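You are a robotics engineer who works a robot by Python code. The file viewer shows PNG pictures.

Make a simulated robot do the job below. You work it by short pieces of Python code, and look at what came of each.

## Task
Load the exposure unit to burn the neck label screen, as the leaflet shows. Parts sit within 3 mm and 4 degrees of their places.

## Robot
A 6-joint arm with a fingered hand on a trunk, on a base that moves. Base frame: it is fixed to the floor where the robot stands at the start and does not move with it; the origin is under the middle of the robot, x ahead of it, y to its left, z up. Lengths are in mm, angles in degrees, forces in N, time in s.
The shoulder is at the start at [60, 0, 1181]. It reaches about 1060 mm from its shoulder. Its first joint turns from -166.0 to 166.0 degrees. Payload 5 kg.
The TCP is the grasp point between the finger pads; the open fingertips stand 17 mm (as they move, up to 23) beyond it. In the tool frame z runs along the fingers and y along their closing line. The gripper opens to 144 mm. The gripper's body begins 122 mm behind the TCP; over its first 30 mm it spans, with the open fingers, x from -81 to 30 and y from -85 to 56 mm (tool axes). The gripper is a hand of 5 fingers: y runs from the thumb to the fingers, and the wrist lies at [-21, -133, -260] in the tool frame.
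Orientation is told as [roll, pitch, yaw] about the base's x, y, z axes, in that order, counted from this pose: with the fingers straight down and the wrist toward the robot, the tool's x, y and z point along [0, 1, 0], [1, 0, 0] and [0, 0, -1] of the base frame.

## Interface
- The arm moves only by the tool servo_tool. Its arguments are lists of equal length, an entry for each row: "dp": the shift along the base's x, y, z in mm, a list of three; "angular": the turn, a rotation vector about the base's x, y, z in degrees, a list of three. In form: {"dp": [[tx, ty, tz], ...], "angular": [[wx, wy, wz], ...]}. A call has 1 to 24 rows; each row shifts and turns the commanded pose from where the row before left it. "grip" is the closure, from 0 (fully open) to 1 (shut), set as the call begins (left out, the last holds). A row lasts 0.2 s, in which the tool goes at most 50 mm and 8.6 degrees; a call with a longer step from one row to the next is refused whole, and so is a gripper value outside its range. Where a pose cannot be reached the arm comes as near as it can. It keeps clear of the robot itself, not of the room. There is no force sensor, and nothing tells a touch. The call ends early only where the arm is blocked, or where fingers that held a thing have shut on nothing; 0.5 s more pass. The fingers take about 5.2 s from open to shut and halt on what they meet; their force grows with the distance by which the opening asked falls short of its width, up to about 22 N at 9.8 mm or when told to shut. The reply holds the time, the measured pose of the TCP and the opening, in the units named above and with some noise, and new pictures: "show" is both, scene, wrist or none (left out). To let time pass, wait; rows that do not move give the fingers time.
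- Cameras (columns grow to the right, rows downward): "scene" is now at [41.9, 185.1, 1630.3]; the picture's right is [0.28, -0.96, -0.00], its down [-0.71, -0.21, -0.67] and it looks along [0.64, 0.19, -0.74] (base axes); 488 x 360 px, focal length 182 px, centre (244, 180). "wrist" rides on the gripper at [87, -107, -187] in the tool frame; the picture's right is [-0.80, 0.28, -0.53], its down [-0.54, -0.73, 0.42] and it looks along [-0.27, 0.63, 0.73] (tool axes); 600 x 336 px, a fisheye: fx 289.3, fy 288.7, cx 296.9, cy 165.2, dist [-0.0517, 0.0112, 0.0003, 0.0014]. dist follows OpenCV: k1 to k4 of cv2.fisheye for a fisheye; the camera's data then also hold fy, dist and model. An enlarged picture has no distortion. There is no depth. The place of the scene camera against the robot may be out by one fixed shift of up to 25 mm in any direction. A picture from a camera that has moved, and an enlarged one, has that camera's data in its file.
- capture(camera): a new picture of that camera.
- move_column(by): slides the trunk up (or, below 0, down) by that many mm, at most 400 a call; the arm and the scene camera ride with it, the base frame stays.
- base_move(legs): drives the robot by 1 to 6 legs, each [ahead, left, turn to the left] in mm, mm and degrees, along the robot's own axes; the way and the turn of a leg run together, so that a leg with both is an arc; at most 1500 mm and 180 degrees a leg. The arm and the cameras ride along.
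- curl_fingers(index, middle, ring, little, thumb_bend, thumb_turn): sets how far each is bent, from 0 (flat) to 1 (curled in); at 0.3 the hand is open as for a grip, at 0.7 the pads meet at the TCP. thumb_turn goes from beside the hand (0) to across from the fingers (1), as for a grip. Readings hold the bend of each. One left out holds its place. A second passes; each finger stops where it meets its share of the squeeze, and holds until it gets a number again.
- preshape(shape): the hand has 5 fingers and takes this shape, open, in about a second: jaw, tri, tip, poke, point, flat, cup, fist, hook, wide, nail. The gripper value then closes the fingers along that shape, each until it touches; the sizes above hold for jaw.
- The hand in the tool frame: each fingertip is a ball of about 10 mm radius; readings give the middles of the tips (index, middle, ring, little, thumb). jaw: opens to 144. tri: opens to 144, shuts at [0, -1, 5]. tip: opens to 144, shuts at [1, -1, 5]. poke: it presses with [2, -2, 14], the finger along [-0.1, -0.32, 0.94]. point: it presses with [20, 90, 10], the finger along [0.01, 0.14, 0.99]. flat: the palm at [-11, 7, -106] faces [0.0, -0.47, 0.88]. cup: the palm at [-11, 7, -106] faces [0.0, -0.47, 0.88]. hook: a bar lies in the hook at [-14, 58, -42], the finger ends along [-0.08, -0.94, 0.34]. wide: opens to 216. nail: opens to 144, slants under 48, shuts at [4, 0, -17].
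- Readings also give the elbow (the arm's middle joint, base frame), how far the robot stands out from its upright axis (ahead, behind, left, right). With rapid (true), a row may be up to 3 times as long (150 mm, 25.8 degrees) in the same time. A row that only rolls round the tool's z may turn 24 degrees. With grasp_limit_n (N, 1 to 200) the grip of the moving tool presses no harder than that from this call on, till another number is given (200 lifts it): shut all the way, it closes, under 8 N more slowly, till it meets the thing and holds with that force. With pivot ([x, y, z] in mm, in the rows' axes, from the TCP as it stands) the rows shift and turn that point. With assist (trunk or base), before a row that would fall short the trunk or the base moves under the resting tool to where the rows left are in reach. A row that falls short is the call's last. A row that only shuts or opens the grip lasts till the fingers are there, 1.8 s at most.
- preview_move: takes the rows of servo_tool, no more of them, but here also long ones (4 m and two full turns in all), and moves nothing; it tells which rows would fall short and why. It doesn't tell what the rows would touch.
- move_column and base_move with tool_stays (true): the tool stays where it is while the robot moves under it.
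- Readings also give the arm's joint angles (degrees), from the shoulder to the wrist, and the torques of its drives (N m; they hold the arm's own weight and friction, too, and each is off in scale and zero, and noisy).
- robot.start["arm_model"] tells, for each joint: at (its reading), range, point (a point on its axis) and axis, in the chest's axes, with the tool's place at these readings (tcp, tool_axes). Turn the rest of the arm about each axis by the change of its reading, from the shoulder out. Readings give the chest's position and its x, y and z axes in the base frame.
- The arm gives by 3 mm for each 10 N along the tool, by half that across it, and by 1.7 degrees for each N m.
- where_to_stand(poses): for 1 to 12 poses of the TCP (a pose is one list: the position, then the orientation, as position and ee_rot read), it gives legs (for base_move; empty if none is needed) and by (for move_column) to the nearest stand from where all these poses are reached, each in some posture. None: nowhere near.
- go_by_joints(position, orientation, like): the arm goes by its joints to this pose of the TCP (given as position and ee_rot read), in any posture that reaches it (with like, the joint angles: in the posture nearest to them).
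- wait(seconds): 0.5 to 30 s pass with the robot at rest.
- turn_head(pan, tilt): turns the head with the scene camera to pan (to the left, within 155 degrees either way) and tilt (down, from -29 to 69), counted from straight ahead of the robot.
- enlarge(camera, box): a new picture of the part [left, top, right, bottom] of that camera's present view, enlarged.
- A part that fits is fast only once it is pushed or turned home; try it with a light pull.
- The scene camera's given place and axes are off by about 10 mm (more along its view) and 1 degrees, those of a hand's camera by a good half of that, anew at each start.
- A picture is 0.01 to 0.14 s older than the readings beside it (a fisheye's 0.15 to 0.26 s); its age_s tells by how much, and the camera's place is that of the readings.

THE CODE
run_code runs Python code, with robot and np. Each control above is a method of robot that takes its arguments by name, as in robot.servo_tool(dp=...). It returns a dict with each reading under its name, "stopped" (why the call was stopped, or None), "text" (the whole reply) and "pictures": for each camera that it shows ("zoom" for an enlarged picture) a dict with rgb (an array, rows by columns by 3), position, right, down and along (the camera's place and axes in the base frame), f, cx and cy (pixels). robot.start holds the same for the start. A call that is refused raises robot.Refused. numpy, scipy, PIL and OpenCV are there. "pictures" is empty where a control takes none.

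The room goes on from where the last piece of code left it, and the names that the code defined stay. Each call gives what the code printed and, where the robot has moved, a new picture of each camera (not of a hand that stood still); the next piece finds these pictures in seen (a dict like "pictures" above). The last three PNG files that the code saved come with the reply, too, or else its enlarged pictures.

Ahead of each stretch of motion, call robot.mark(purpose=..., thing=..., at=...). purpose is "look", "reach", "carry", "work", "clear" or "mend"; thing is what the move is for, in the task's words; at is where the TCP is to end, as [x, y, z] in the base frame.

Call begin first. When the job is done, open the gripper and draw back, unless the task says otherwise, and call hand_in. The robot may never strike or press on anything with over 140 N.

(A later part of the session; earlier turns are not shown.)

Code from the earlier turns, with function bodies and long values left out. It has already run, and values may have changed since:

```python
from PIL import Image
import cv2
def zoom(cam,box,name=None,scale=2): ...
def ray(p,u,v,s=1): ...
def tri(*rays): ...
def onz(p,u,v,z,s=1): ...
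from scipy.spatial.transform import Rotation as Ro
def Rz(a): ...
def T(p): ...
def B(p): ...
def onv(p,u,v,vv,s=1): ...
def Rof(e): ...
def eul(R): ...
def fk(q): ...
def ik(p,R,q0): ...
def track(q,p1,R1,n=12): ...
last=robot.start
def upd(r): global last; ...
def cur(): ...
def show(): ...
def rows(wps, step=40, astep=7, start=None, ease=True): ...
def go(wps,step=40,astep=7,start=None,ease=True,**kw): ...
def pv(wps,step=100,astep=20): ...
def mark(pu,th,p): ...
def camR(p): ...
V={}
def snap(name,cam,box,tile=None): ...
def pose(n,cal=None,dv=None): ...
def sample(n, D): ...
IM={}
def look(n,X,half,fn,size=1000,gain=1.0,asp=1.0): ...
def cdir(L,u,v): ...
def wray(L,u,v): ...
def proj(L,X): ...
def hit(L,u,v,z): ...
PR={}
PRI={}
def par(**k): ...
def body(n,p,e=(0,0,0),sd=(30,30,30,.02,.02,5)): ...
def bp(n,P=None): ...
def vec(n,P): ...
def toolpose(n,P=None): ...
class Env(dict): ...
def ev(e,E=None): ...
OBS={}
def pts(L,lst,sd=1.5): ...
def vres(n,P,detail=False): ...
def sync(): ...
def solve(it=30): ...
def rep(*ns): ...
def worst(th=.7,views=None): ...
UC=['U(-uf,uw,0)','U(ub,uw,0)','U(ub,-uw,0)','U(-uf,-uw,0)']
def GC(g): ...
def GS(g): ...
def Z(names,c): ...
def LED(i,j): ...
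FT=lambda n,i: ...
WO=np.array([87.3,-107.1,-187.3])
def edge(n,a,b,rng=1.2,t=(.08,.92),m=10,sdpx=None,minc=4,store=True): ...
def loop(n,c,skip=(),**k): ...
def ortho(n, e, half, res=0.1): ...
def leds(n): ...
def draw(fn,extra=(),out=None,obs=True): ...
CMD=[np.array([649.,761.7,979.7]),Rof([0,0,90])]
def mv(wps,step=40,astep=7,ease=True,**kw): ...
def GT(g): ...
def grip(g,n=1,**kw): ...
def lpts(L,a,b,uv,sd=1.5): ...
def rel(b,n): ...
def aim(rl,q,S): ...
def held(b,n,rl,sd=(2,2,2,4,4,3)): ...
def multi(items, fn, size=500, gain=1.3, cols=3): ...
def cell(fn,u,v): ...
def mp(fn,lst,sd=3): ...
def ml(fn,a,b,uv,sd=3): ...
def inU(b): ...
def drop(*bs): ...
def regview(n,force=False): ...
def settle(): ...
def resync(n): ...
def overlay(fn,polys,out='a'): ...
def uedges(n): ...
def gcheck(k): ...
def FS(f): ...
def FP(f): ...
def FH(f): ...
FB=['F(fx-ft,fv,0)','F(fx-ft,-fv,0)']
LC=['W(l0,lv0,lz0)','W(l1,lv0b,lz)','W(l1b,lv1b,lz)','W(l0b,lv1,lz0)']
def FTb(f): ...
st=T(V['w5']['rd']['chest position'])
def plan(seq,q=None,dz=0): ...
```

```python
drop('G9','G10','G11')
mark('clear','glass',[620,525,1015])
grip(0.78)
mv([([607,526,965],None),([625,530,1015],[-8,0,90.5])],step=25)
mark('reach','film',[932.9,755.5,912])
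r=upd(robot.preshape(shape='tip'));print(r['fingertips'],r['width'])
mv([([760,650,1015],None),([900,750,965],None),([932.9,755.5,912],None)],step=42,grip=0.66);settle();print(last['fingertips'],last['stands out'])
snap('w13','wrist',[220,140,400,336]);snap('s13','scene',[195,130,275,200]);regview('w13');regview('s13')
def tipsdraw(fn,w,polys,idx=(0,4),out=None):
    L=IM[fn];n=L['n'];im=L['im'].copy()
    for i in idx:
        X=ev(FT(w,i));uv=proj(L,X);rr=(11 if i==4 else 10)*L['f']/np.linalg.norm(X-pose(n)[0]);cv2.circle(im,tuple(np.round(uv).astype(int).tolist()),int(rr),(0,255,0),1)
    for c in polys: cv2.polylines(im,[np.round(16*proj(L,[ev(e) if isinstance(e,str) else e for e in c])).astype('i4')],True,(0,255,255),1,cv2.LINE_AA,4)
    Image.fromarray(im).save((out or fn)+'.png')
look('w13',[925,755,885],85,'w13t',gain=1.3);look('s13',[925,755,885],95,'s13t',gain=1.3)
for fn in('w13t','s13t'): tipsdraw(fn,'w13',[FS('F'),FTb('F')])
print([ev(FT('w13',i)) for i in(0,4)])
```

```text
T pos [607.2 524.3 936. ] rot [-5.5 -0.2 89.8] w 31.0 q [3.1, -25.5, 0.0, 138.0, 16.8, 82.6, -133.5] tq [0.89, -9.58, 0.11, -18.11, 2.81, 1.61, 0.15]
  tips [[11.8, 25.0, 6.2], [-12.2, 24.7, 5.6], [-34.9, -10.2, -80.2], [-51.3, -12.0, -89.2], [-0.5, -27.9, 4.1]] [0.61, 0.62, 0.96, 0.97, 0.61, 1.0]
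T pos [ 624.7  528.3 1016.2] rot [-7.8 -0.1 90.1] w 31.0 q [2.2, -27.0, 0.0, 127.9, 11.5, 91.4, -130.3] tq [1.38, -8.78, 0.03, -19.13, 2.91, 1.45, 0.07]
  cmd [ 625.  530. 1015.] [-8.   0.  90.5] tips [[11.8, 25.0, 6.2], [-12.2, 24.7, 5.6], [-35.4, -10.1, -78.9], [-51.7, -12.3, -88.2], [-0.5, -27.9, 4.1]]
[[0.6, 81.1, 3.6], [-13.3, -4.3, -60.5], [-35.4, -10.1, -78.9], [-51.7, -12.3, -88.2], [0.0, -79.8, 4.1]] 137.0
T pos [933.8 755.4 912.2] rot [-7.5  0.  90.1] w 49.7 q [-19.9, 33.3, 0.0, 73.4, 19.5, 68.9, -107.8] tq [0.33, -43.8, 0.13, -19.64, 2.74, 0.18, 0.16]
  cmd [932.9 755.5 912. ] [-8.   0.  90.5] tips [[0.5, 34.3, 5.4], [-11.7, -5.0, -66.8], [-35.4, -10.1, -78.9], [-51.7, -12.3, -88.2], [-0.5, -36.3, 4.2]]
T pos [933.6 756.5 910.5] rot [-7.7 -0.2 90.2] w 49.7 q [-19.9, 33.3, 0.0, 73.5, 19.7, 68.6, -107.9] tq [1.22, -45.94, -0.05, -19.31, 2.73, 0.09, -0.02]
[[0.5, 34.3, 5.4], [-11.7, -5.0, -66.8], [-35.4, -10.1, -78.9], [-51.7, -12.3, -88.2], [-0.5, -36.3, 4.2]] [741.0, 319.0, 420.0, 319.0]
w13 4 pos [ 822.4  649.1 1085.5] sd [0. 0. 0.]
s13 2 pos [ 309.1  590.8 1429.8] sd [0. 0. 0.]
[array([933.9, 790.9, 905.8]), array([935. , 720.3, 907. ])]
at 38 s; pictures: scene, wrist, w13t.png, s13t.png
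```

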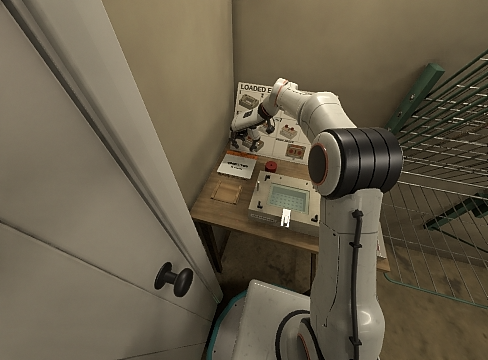

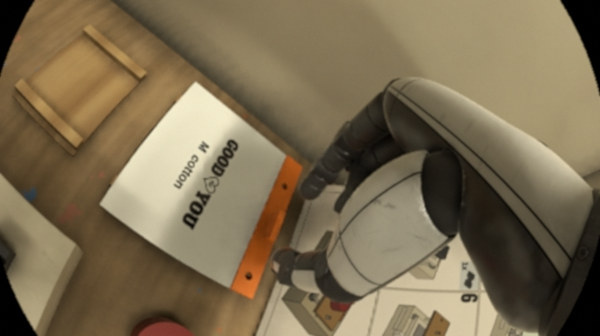

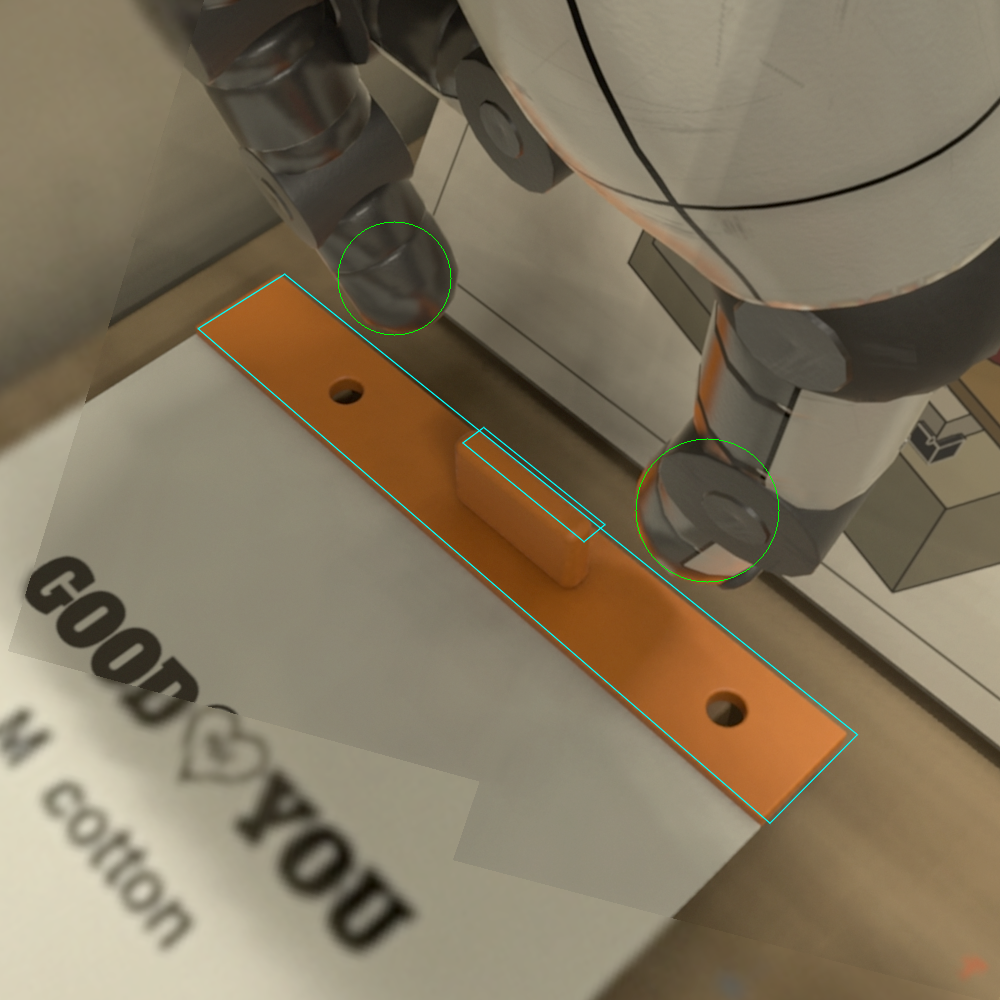

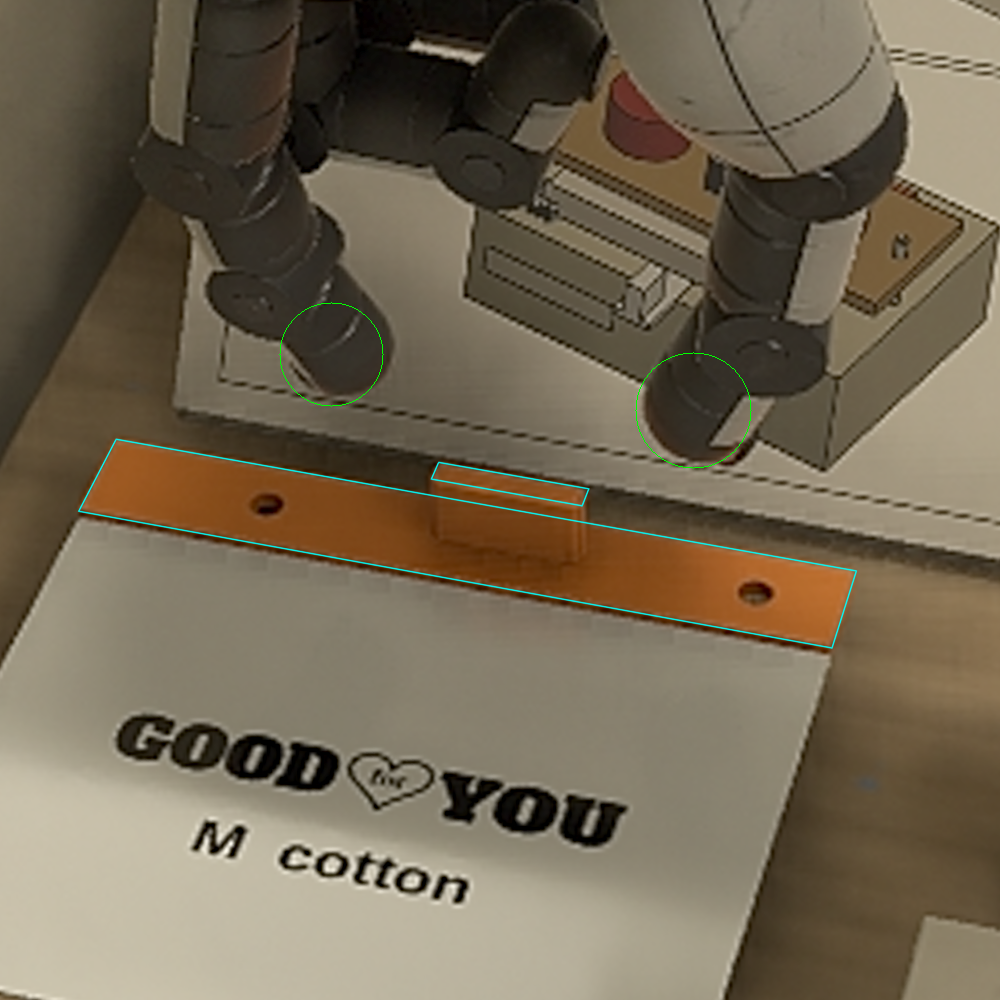

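```python
snap('w13','wrist',[20,70,340,336])
FB=['F(fx-ft,fyo+fv,0)','F(fx-ft,fyo-fv,0)']
pts('w13t',Z(FH('F'),[(347,391),(727,709)])+Z(FS('F'),[(195,326),(280,274),(851,733),(764,820)]),1.5)
pts('w13t',Z(FTb('F'),[(455,440),(475,426),(594,520),(571,540)])+Z(FB,[(456,491),(570,592)])+[(FT('w13',0),398,280),(FT('w13',4),707,512)],4)
pts('s13t',Z(FH('F'),[(267,504),(756,593)])+[(FT('w13',0),342,348,3),(FT('w13',4),697,408,4)],1.5)
solve(10)
print(loop('w13',FP('F'),skip=(1,)),loop('s13',FP('F'),skip=(1,)),edge('w13',UC[0],UC[1],t=(.6,.97)),edge('w13',UC[1],UC[2],t=(.02,.2)))
solve(15);rep('scene','wrist','U','F',*'f0 f1 fw fd fl fy1 fy2 ft fv fh fx fyo tz'.split());worst(.5,views=['s13','w13'])
print([ev(FT('w13',i)) for i in(0,4)],ev('F(fx,fyo,0)'),toolpose('w13')[0],eul(toolpose('w13')[1]),np.round(vec('dw13',PR),2))
print(tri(wray(IM['w13t'],398,280),wray(IM['s13t'],342,348)),tri(wray(IM['w13t'],707,512),wray(IM['s13t'],697,408)))
look('w13','F(0,fyo,5)' and ev('F(0,fyo,8)'),25,'a',gain=1.2,size=700);
```

```text
w13 12 pos [ 822.4  649.1 1085.5] sd [0. 0. 0.]
cost 259.0 n 1677 8
[10, 10, 10] [10, 10, 10] 8 10
cost 269.8 n 1755 10

scene [7.75, -5.13, -14.74, -1.4, 0.83, -0.4] sd [0.9, 0.69, 1.22, 0.05, 0.07, 0.07] 
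wrist [-1.24, 3.25, 2.49, -0.62, -0.84, -0.17] sd [0.39, 0.45, 1.06, 0.07, 0.08, 0.08] 
U [707.4, 525.85, 920.01, 0.0, -0.0, 0.61] sd [0.65, 0.59, 0.88, 0.02, 0.02, 0.09] 
F [931.57, 765.41, 866.23, 0.0, -0.0, 0.61] sd [0.77, 0.72, 0.9, 0.02, 0.02, 0.1] f0=11.2±0.2 f1=11.2±0.2 fw=75.3±0.1 fd=2.1±0.3 fl=133.6±0.3 fy1=40.2±0.2 fy2=58.0±0.2 ft=2.5±0.2 fv=14.9±0.1 fh=16.2±0.4 fx=0.4±0.4 fyo=-8.8±0.2 tz=850.5±1.0 
s13 [('H_w13(0.5, 34.3, 5.4)', 0.9), ('H_w13(-0.5, -36.3, 4.2)', 0.7)]
w13 [('F(fx+ft,fyo-fv,fh)', 0.6), ('F(fx-ft,fyo-fv,fh)', 0.8), ('F(fx-ft,fyo+fv,0)', 1.0), ('H_w13(0.5, 34.3, 5.4)', 0.9), ('H_w13(-0.5, -36.3, 4.2)', 0.6)]
[array([933.9, 790.8, 906.2]), array([935. , 720.2, 907.4])] [932.1 756.6 866.2] [933.8 756.5 911.5] [-7.8 -0.1 90.2] [-0.1 -0.5 -0.4  0.1  0.   0.1]
(array([933.7, 789.7, 906.7]), [0.4, 0.4]) (array([934.9, 720.6, 906.7]), [0.4, 0.4])
at 38 s; pictures: a.png
```

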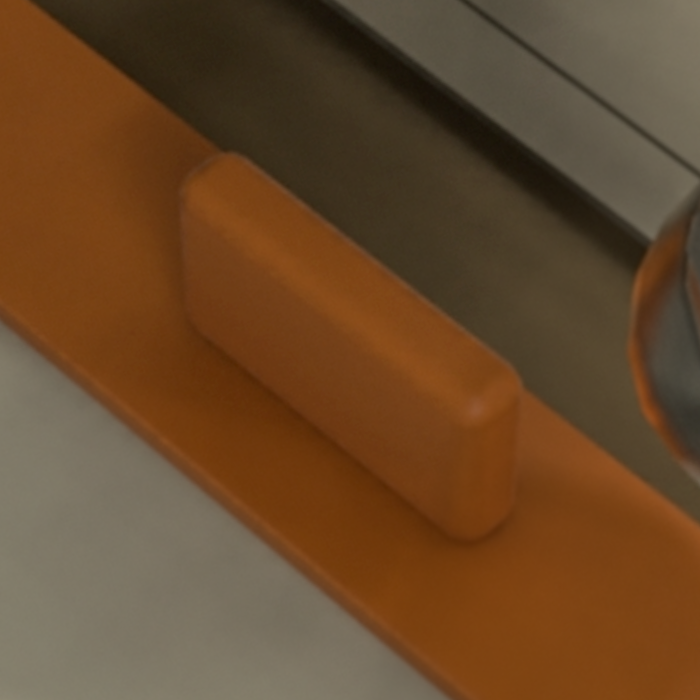

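```python
def dm(d,e=None,**k):
    R=None if e is None else Ro.from_rotvec(np.radians(e)).as_matrix()@CMD[1]
    return mv([(CMD[0]+np.array(d,float),R)],**k)
mark('reach','film',CMD[0]+[-2,1,-28.5])
mv([(CMD[0]+[-2,1.2,-12],None),(CMD[0]+[-2,1.2,-28.5],None)],step=8,grip=0.72);settle();print(last['fingertips'])
snap('w14','wrist',[220,140,400,336]);snap('s14','scene',[195,130,275,190]);regview('w14');regview('s14')
look('w14',[930,756,875],60,'w14t',gain=1.3);look('s14',[930,756,875],60,'s14t',gain=1.3)
for fn in('w14t','s14t'): tipsdraw(fn,'w14',[FS('F')])
print([ev(FT('w14',i)) for i in(0,4)])
```

```text
T pos [932.5 757.3 883.7] rot [-7.7 -0.3 90.2] w 40.5 q [-20.0, 34.4, 0.0, 75.7, 22.2, 65.4, -109.4] tq [1.64, -43.65, -0.15, -18.49, 2.31, 0.07, 0.0]
  cmd [930.9 756.7 883.5] [-8.   0.  90.5] tips [[0.6, 30.3, 5.9], [-13.5, -5.5, -67.4], [-35.4, -10.1, -78.9], [-50.1, -12.8, -87.6], [0.2, -30.9, 3.7]]
T pos [932.5 757.  883.6] rot [-7.7 -0.3 90.2] w 40.7 q [-20.0, 34.4, 0.0, 75.8, 22.2, 65.4, -109.4] tq [1.08, -43.12, 0.03, -18.39, 2.04, 0.05, 0.06]
[[0.9, 29.9, 5.6], [-13.5, -5.5, -67.4], [-35.4, -10.1, -78.9], [-50.1, -12.8, -87.6], [0.2, -30.9, 3.7]]
w14 4 pos [ 820.4  649.8 1057.6] sd [0. 0. 0.]
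s14 1 pos [ 308.8  590.6 1429.9] sd [0. 0. 0.]
[array([931.7, 787.3, 878.1]), array([932.3, 726.5, 879.9])]
at 40 s; pictures: scene, wrist, w14t.png, s14t.png
```

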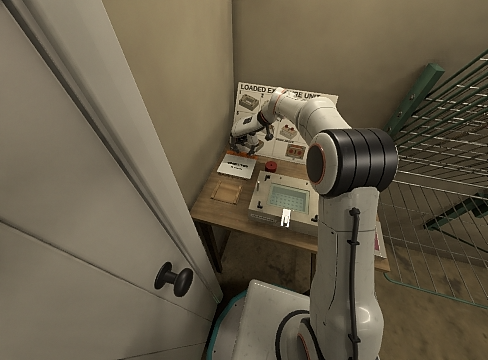

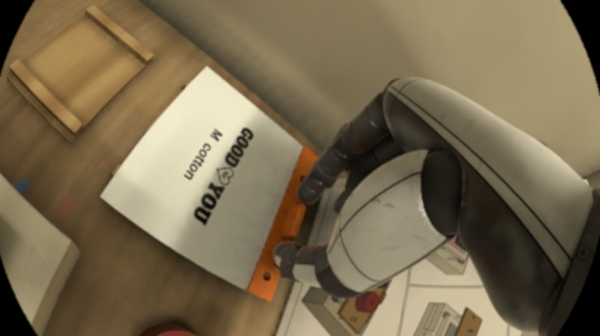

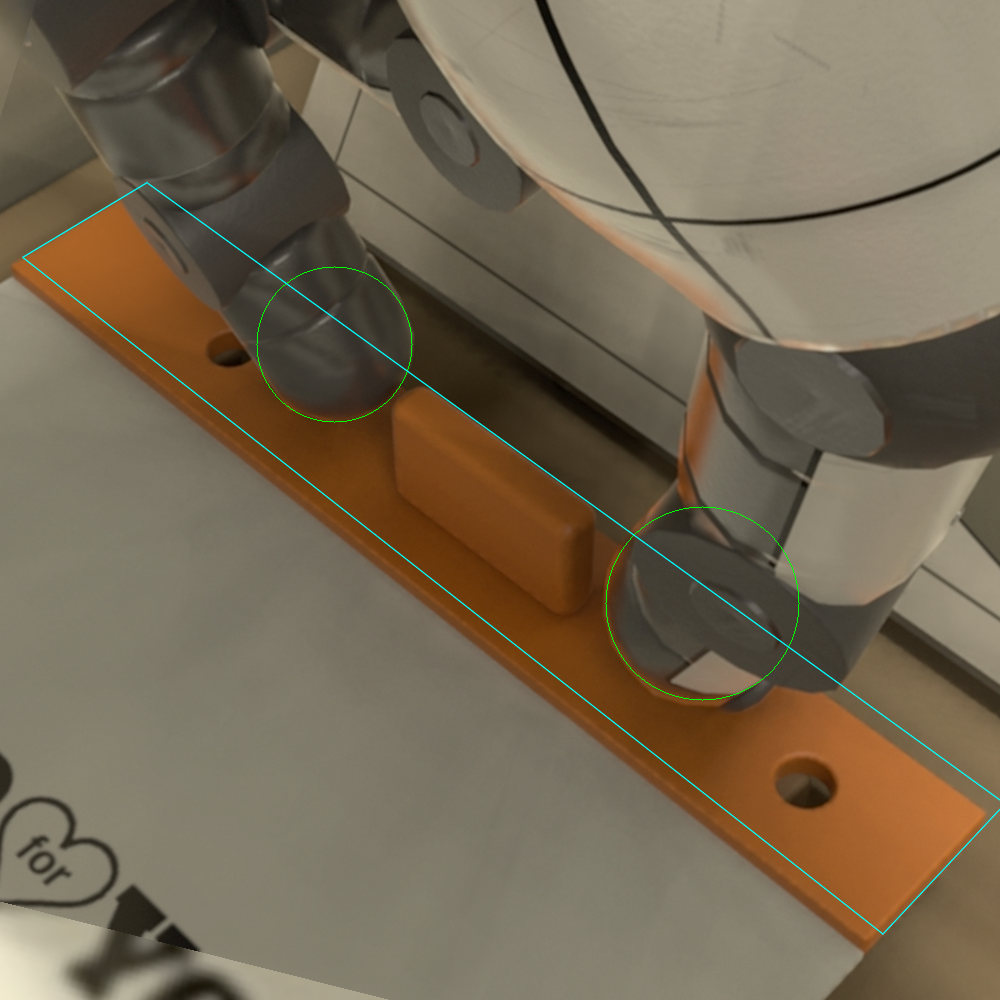

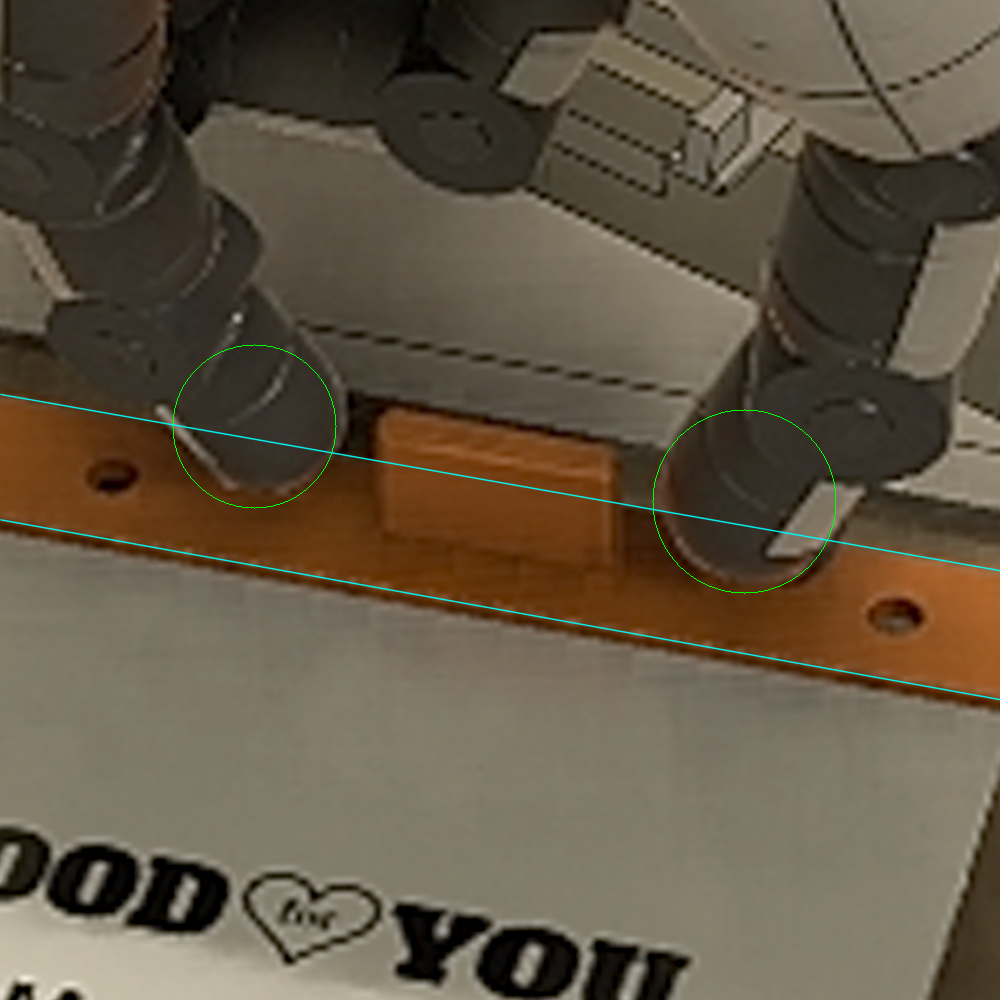

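```python
snap('w14','wrist',[80,50,340,336])
def loosen(n,s=(1.0,.1)):
    for i in range(6): PRI[f'd{n}_{i}']=(PRI[f'd{n}_{i}'][0],s[i//3])
for n in('w5','w9','w10','w13','w14'): loosen(n)
pts('w14t',Z(FH('F'),[(231,350),(806,782)])+Z(FS('F'),[(10,261),None,(990,813),(867,940)]),2)
pts('w14t',[(FT('w14',0),336,345),(FT('w14',4),701,606)],4);pts('s14t',[(FT('w14',0),268,410),(FT('w14',4),747,495)],5);pts('s14t',Z(FH('F'),[(112,476),(895,616)]),2)
solve(10);print(loop('w14',FP('F'),skip=(1,)));solve(10);worst(.5,views=['s14','w14'])
print([ev(FT('w14',i)) for i in(0,4)],ev('F(0,fyo,0)'),toolpose('w14')[0],eul(toolpose('w14')[1]),np.round(vec('dw14',PR),2))
print(tri(wray(IM['w14t'],336,345),wray(IM['s14t'],268,410)),tri(wray(IM['w14t'],701,606),wray(IM['s14t'],747,495)))
```

```text
w14 9 pos [ 820.4  649.8 1057.6] sd [0. 0. 0.]
cost 277.0 n 1788 8
[10, 10, 10]
cost 287.4 n 1818 8
s14 [('H_w14(0.9, 29.9, 5.6)', 1.2), ('H_w14(0.2, -30.9, 3.7)', 0.6)]
w14 [('H_w14(0.9, 29.9, 5.6)', 0.7)]
[array([932.7, 787.2, 878.4]), array([933.3, 726.4, 880.1])] [931.1 756.8 866.2] [932.9 757.3 883.9] [-7.7 -0.2 90.2] [ 1.3 -0.7 -0.1  0.1 -0.1  0. ]
(array([932.6, 786.1, 879.4]), [0.2, 0.2]) (array([934.5, 726.9, 878.3]), [0.1, 0.1])
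at 40 s; pictures: 263_zoom.png, 264_zoom.png, 265_zoom.png
```

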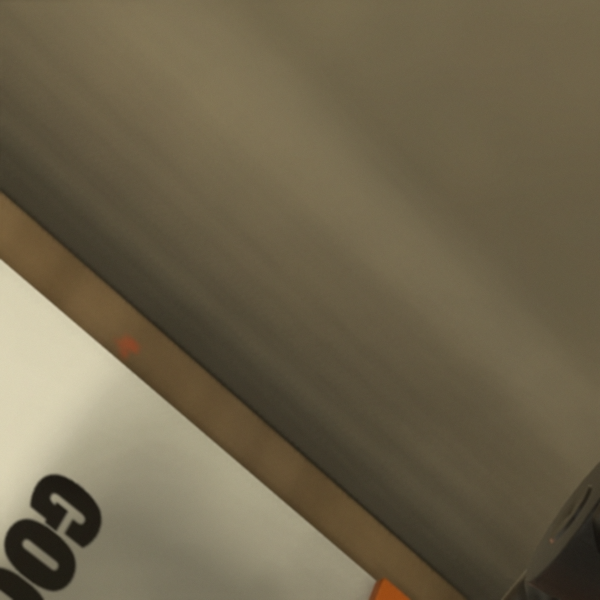

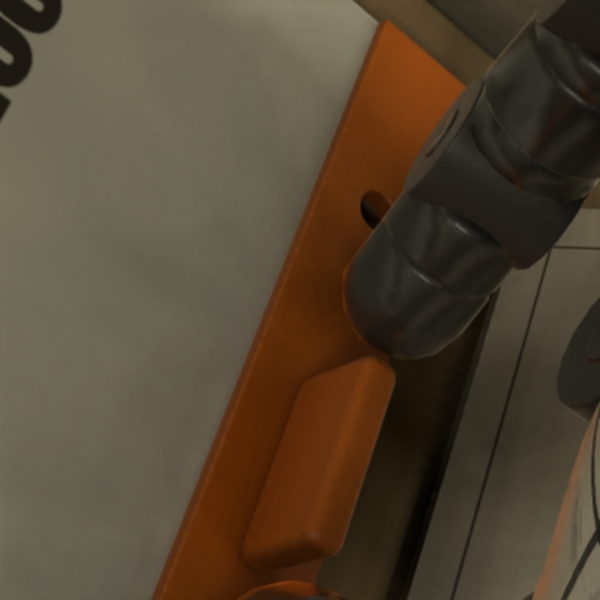

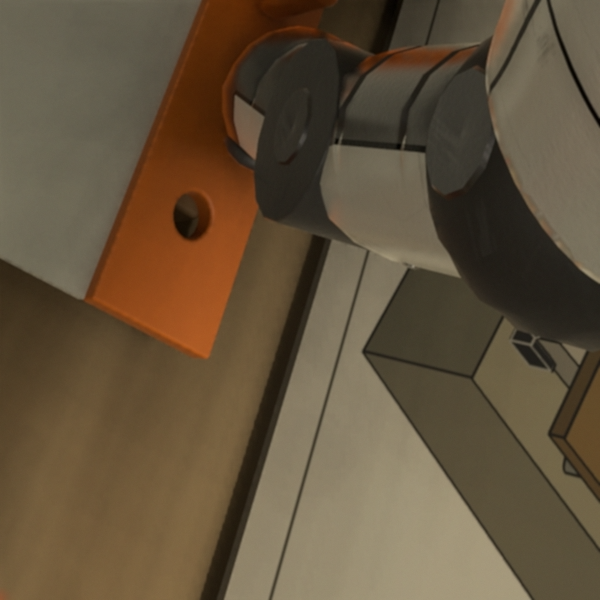

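```python
def nopic(): Image.new('RGB',(8,8)).save('n.png')
dm([-2,0,-1]);grip(1.0,grasp_limit_n=16);settle()
snap('w15','wrist',[220,140,340,336]);regview('w15')
look('w15',[930,756,875],60,'w15t',gain=1.3,size=800);tipsdraw('w15t','w15',[FS('F')])
```

```text
T pos [930.9 758.1 883.6] rot [-7.8 -0.2 90.2] w 39.8 q [-20.1, 34.1, 0.0, 76.2, 22.2, 65.1, -109.3] tq [0.14, -39.3, -0.1, -16.73, 1.82, 0.55, 0.16]
  cmd [928.9 756.7 882.5] [-8.   0.  90.5] tips [[0.9, 29.9, 5.6], [-11.3, -5.6, -67.6], [-35.4, -10.1, -78.9], [-50.1, -12.8, -87.6], [-1.2, -30.5, 4.2]]
T pos [930.9 757.7 883.7] rot [-7.8 -0.1 90.2] w 25.9 q [-20.1, 34.1, 0.0, 76.3, 22.2, 65.0, -109.2] tq [0.8, -41.3, -0.38, -16.37, 2.14, 0.36, 0.11]
  tips [[1.2, 22.4, 4.7], [-12.7, -5.9, -75.8], [-34.4, -10.8, -84.7], [-50.9, -11.6, -93.6], [-0.7, -23.0, 4.0]] [0.63, 0.97, 0.98, 0.99, 0.64, 1.0]
T pos [930.9 757.7 883.7] rot [-7.7 -0.1 90.1] w 25.7 q [-20.1, 34.1, 0.0, 76.3, 22.2, 65.0, -109.2] tq [0.35, -40.61, -0.28, -16.76, 1.98, 0.47, 0.07]
w15 4 pos [ 819.   649.8 1057.6] sd [0. 0. 0.]
at 43 s; pictures: scene, wrist, w15t.png
```

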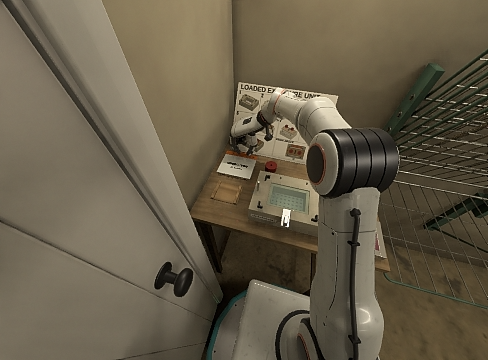

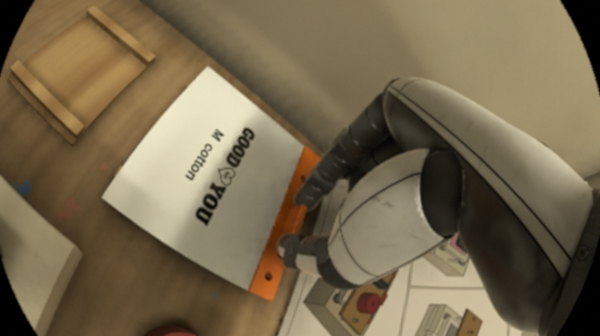

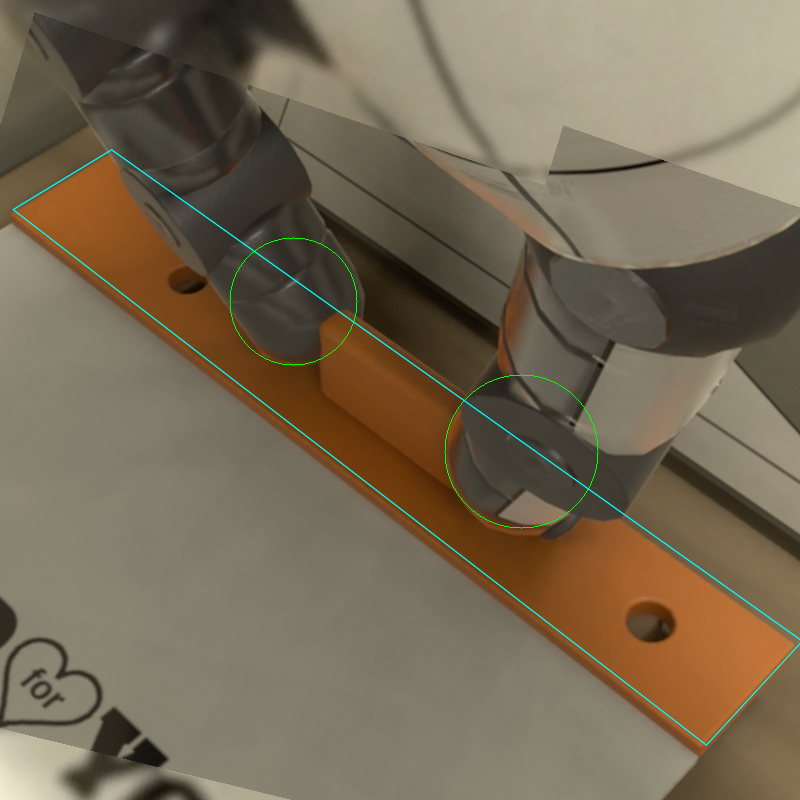

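```python
rl=rel('F','w15')
mark('carry','film',[786,517,941])
dm([0,0,35],step=9);settle()
snap('w16','wrist',[80,50,340,336]);snap('s16','scene',[195,125,275,185]);regview('s16');held('F16','w16',rl,(3,3,3,8,15,8))
look('w16',ev('F16(-50,0,0)'),130,'w16t',gain=1.1);draw('w16t',[FS('F16'),FP('F16')]);look('s16',ev('F16(-50,0,0)'),120,'s16t',gain=1.1);draw('s16t',[FS('F16'),FP('F16')])
```

```text
T pos [928.7 758.7 919.1] rot [-7.8 -0.2 90.2] w 23.6 q [-20.1, 32.3, 0.0, 74.2, 19.5, 68.7, -107.6] tq [0.59, -45.04, -0.04, -19.59, 2.52, 0.19, 0.2]
  cmd [928.9 756.7 917.5] [-8.   0.  90.5] tips [[-0.3, 22.6, 5.9], [-11.5, -3.0, -82.4], [-36.2, -5.4, -93.6], [-53.4, -8.2, -99.6], [0.7, -23.4, 4.0]]
T pos [928.7 758.7 919. ] rot [-7.7 -0.2 90.2] w 23.6 q [-20.1, 32.4, 0.0, 74.1, 19.5, 68.8, -107.6] tq [1.09, -44.68, -0.01, -19.83, 2.63, 0.35, 0.12]
w16 9 pos [ 816.6  650.1 1091.7] sd [0. 0. 0.]
s16 1 pos [ 309.1  590.8 1429.8] sd [0. 0. 0.]
at 45 s; pictures: scene, wrist, w16t.png, s16t.png
```

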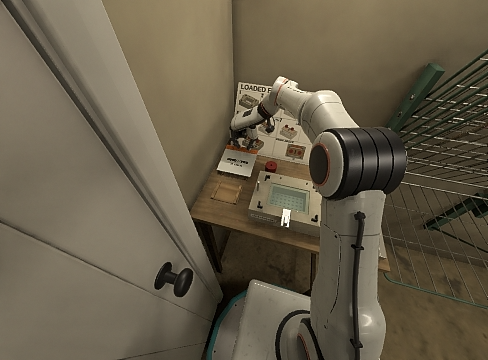

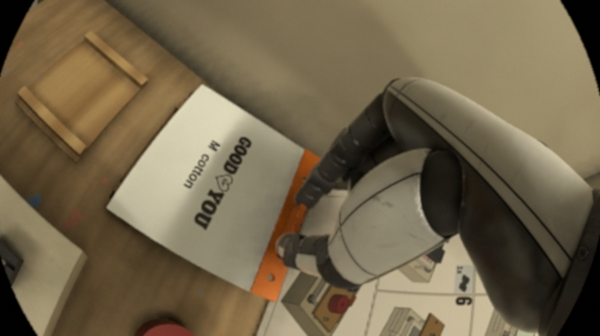

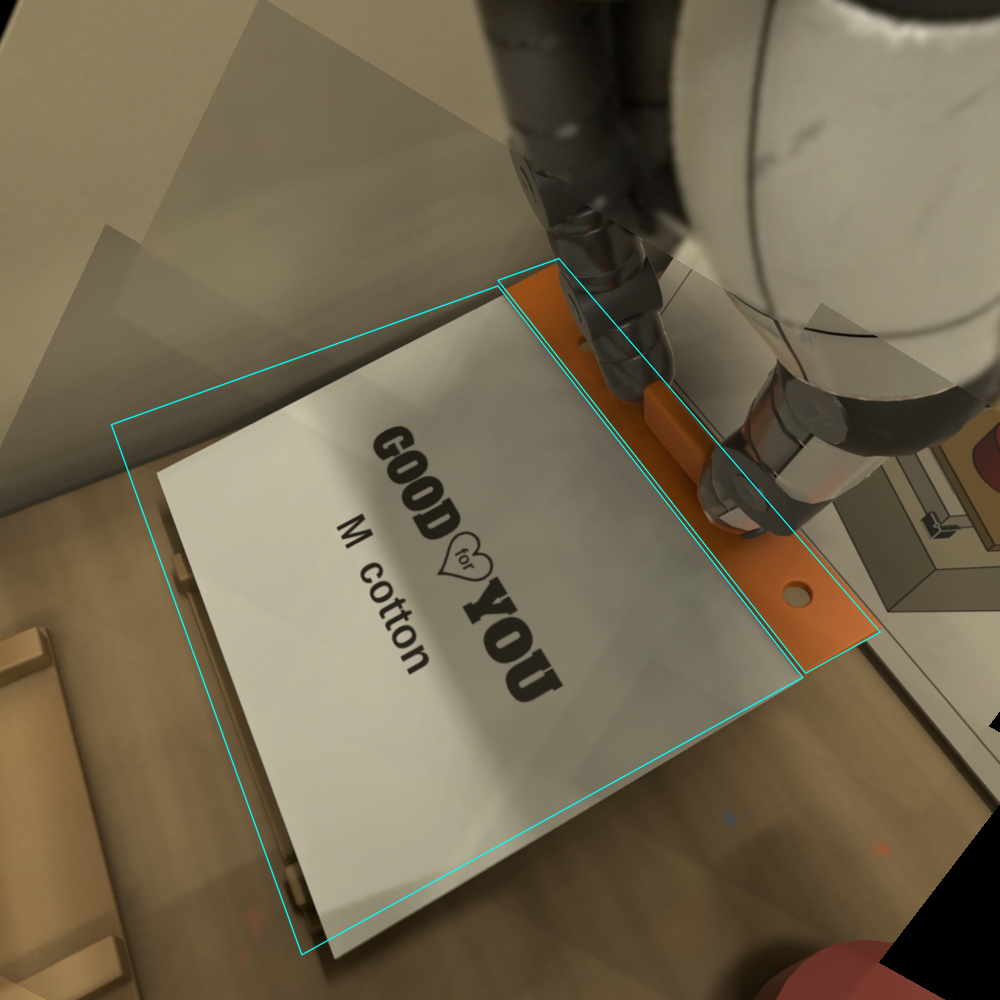

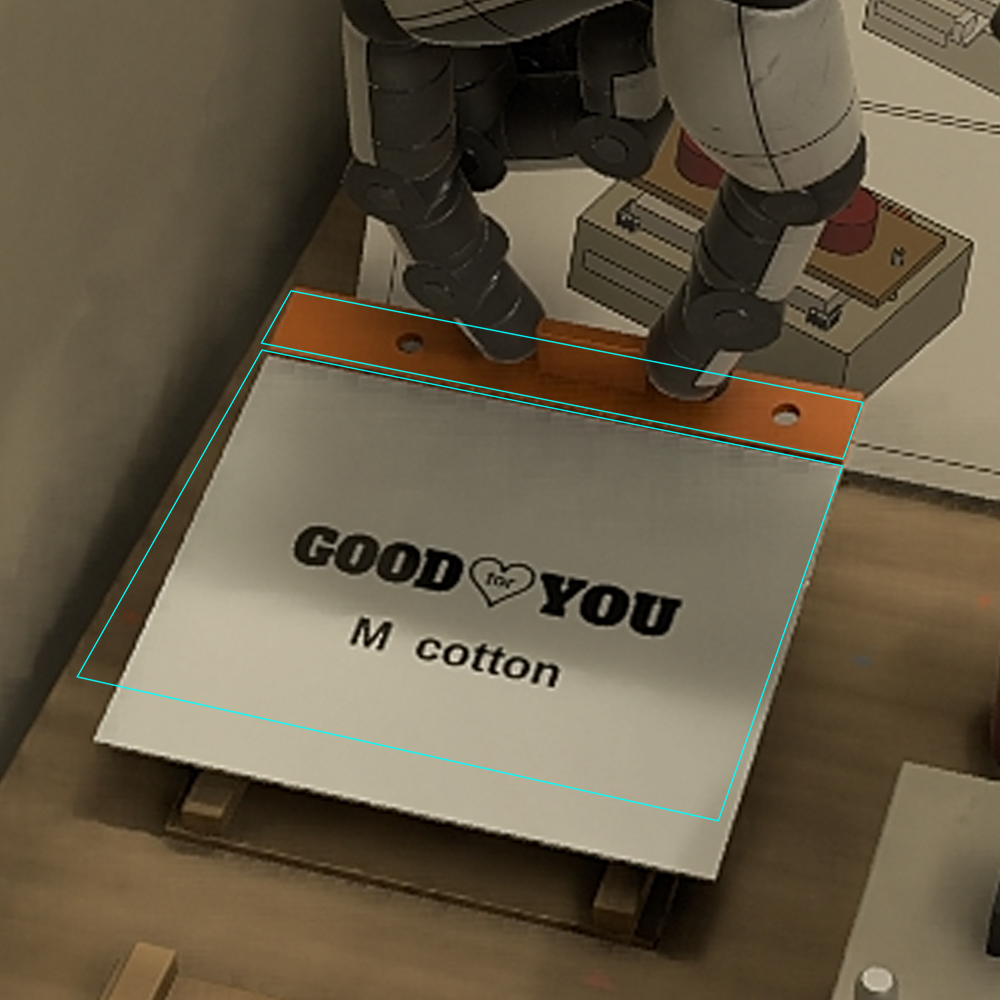

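```python
f='F16'
pts('w16t',Z(FP(f),[(157,474),None,(803,680),(335,959)])+Z(FH(f),[None,(797,594)]));pts('s16t',Z(FP(f),[(94,739),None,None,(715,880)])+Z(FH(f),[(409,343),(786,414)]))
solve(15);print(loop('w16',FP(f),skip=(1,)),loop('s16',FP(f),skip=(1,)));solve(8);rep(f);worst(.5,views=['s16','w16']);print([ev(e) for e in FP(f)],[ev(e) for e in FP('F')]);nopic()
```

```text
cost 292.2 n 1842 10
[10, 10, 10] [10, 10, 10]
cost 297.4 n 1902 7

F16 [929.95, 766.77, 900.04, -0.68, -10.26, 0.47] sd [0.68, 0.59, 0.8, 0.15, 0.17, 0.13] 
s16 []
w16 []
[array([798.7, 840.9, 873.1]), array([919.1, 841.9, 894.9]), array([920. , 691.4, 896.7]), array([799.7, 690.4, 874.9])] [array([796.6, 839.7, 864.1]), array([918.9, 841.1, 864.1]), array([920.6, 690.7, 864.1]), array([798.3, 689.3, 864.1])]
at 45 s; pictures: n.png
```

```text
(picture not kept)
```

```python
rl=rel(f,'w16');q,S=bp('U');FG=ev('U(qx,(qy-qy2)/2-(fy1-fy2)/2,3)');p,R=aim(rl,FG,S);print(FG,p,eul(R))
resync('w16')
mv([([925,757,960],None),([880,730,1030],R)],step=20,grip=1.0,grasp_limit_n=200);settle()
def fcheck(k,sbox,half=130):
    w,s,f=f'w{k}',f's{k}',f'F{k}'
    snap(w,'wrist',[60,50,340,336]);held(f,w,rl,(3,3,3,8,15,8));loosen(w)
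    look(w,ev(f+'(-50,0,0)'),half,'wt',gain=1.1);draw('wt',[FS(f),FP(f)])
    if sbox: snap(s,'scene',sbox);regview(s);look(s,ev(f+'(-50,0,0)'),half,'st',gain=1.1);draw('st',[FS(f),FP(f)])
    return w,s,f
w,s,f=fcheck(17,None)
```

```text
[786.  527.1 922.9] [787.8 517.7 940.9] [ 2.5 -0.7 90.4]
T pos [ 881.9  729.3 1030.4] rot [ 2.4 -0.8 90.4] w 23.2 q [-17.5, 28.7, 0.0, 64.6, 9.2, 94.1, -105.1] tq [0.93, -43.01, -0.12, -19.72, 3.02, 0.97, 0.08]
  cmd [ 880.  730. 1030.] [ 2.5 -0.7 90.4] tips [[-0.3, 22.6, 5.9], [-12.4, -3.6, -83.7], [-34.8, -5.1, -94.0], [-52.7, -8.3, -100.8], [-0.9, -23.7, 3.6]]
T pos [ 881.9  729.3 1030.4] rot [ 2.4 -0.8 90.4] w 22.5 q [-17.5, 28.7, 0.0, 64.5, 9.1, 94.1, -105.1] tq [0.8, -42.57, -0.03, -19.76, 3.09, 0.85, 0.09]
w17 9 pos [ 803.3  619.9 1219.9] sd [0. 0. 0.]
at 48 s; pictures: scene, wrist, wt.png
```

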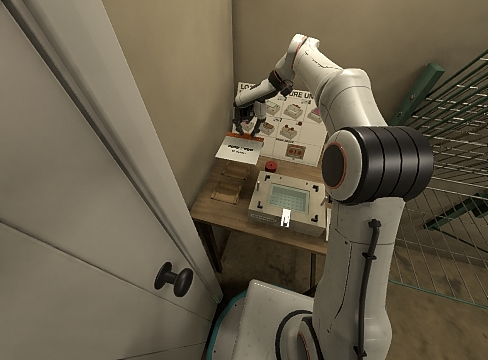

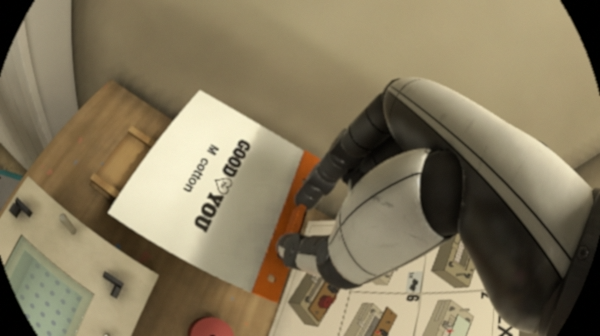

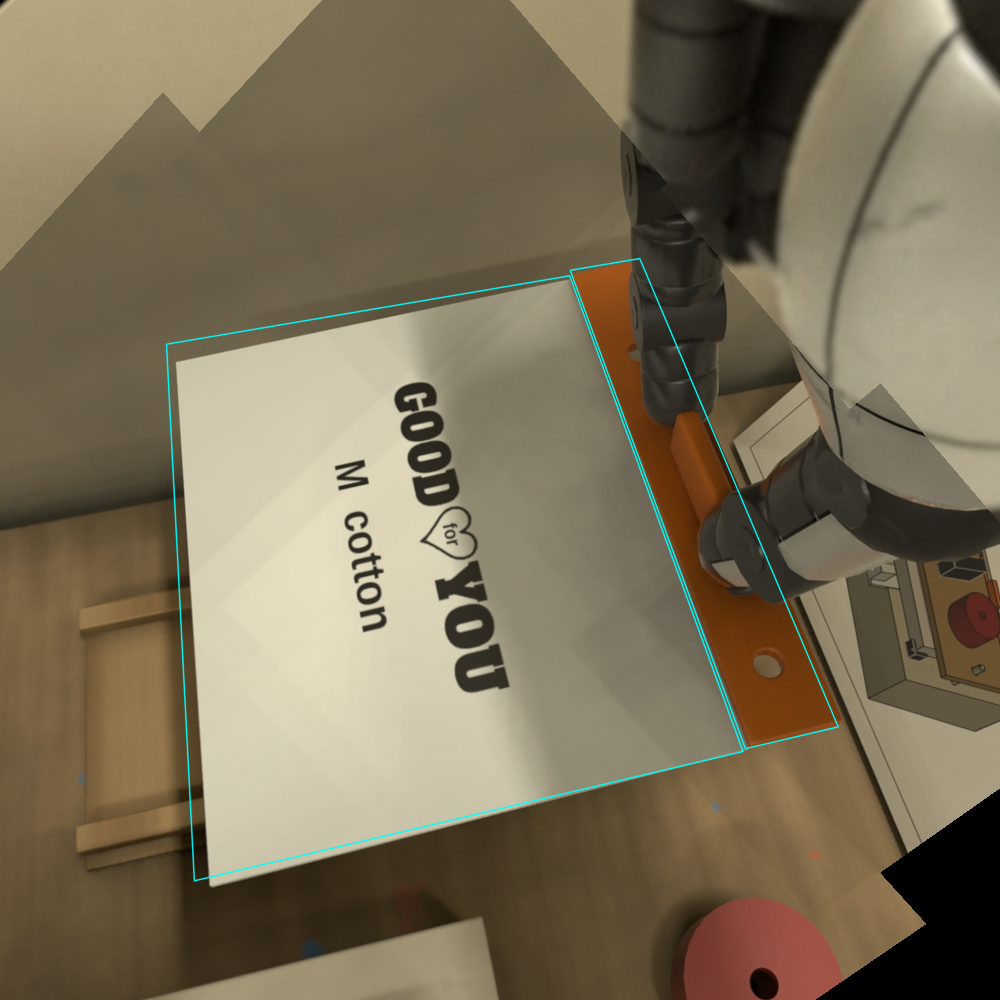

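```python
pts('wt',Z(FP(f),[(176,362),(568,280),(745,751),(210,885)])+Z(FH(f),[None,(768,663)]));solve(10);rep(f)
rl=rel(f,w);p,R=aim(rl,FG+[0,0,17],S);print(p,eul(R))
resync(w);mv([([p[0]+5,p[1]+30,1022],R),([p[0],p[1],1000],R),(p,R)],step=28);settle()
w,s,f=fcheck(18,[240,150,330,230])
```

```text
cost 301.6 n 1917 10

F17 [880.74, 739.15, 1011.43, -0.4, -2.76, 1.11] sd [1.1, 1.1, 1.37, 0.36, 0.53, 0.21] 
[788.  517.5 959. ] [ 5.2 -1.2 89.9]
T pos [787.3 515.6 959.8] rot [ 5.2 -1.3 90. ] w 23.6 q [3.4, 11.2, 0.0, 99.1, 9.7, 95.9, -131.0] tq [0.36, -31.36, -0.3, -18.39, 2.78, 2.31, 0.08]
  cmd [788.  517.5 959. ] [ 5.2 -1.2 89.9] tips [[0.0, 22.6, 5.4], [-12.4, -3.6, -83.7], [-36.7, -6.4, -93.5], [-53.6, -8.0, -100.9], [-1.2, -21.8, 4.1]]
T pos [787.3 515.6 959.9] rot [ 5.1 -1.3 90. ] w 24.1 q [3.4, 11.2, 0.0, 99.2, 9.7, 95.9, -131.0] tq [0.88, -32.01, -0.04, -17.75, 3.02, 2.22, 0.11]
w18 9 pos [ 716.7  403.8 1151.9] sd [0. 0. 0.]
s18 4 pos [ 308.6  589.7 1430. ] sd [0. 0. 0.]
at 51 s; pictures: scene, wrist, wt.png, st.png
```

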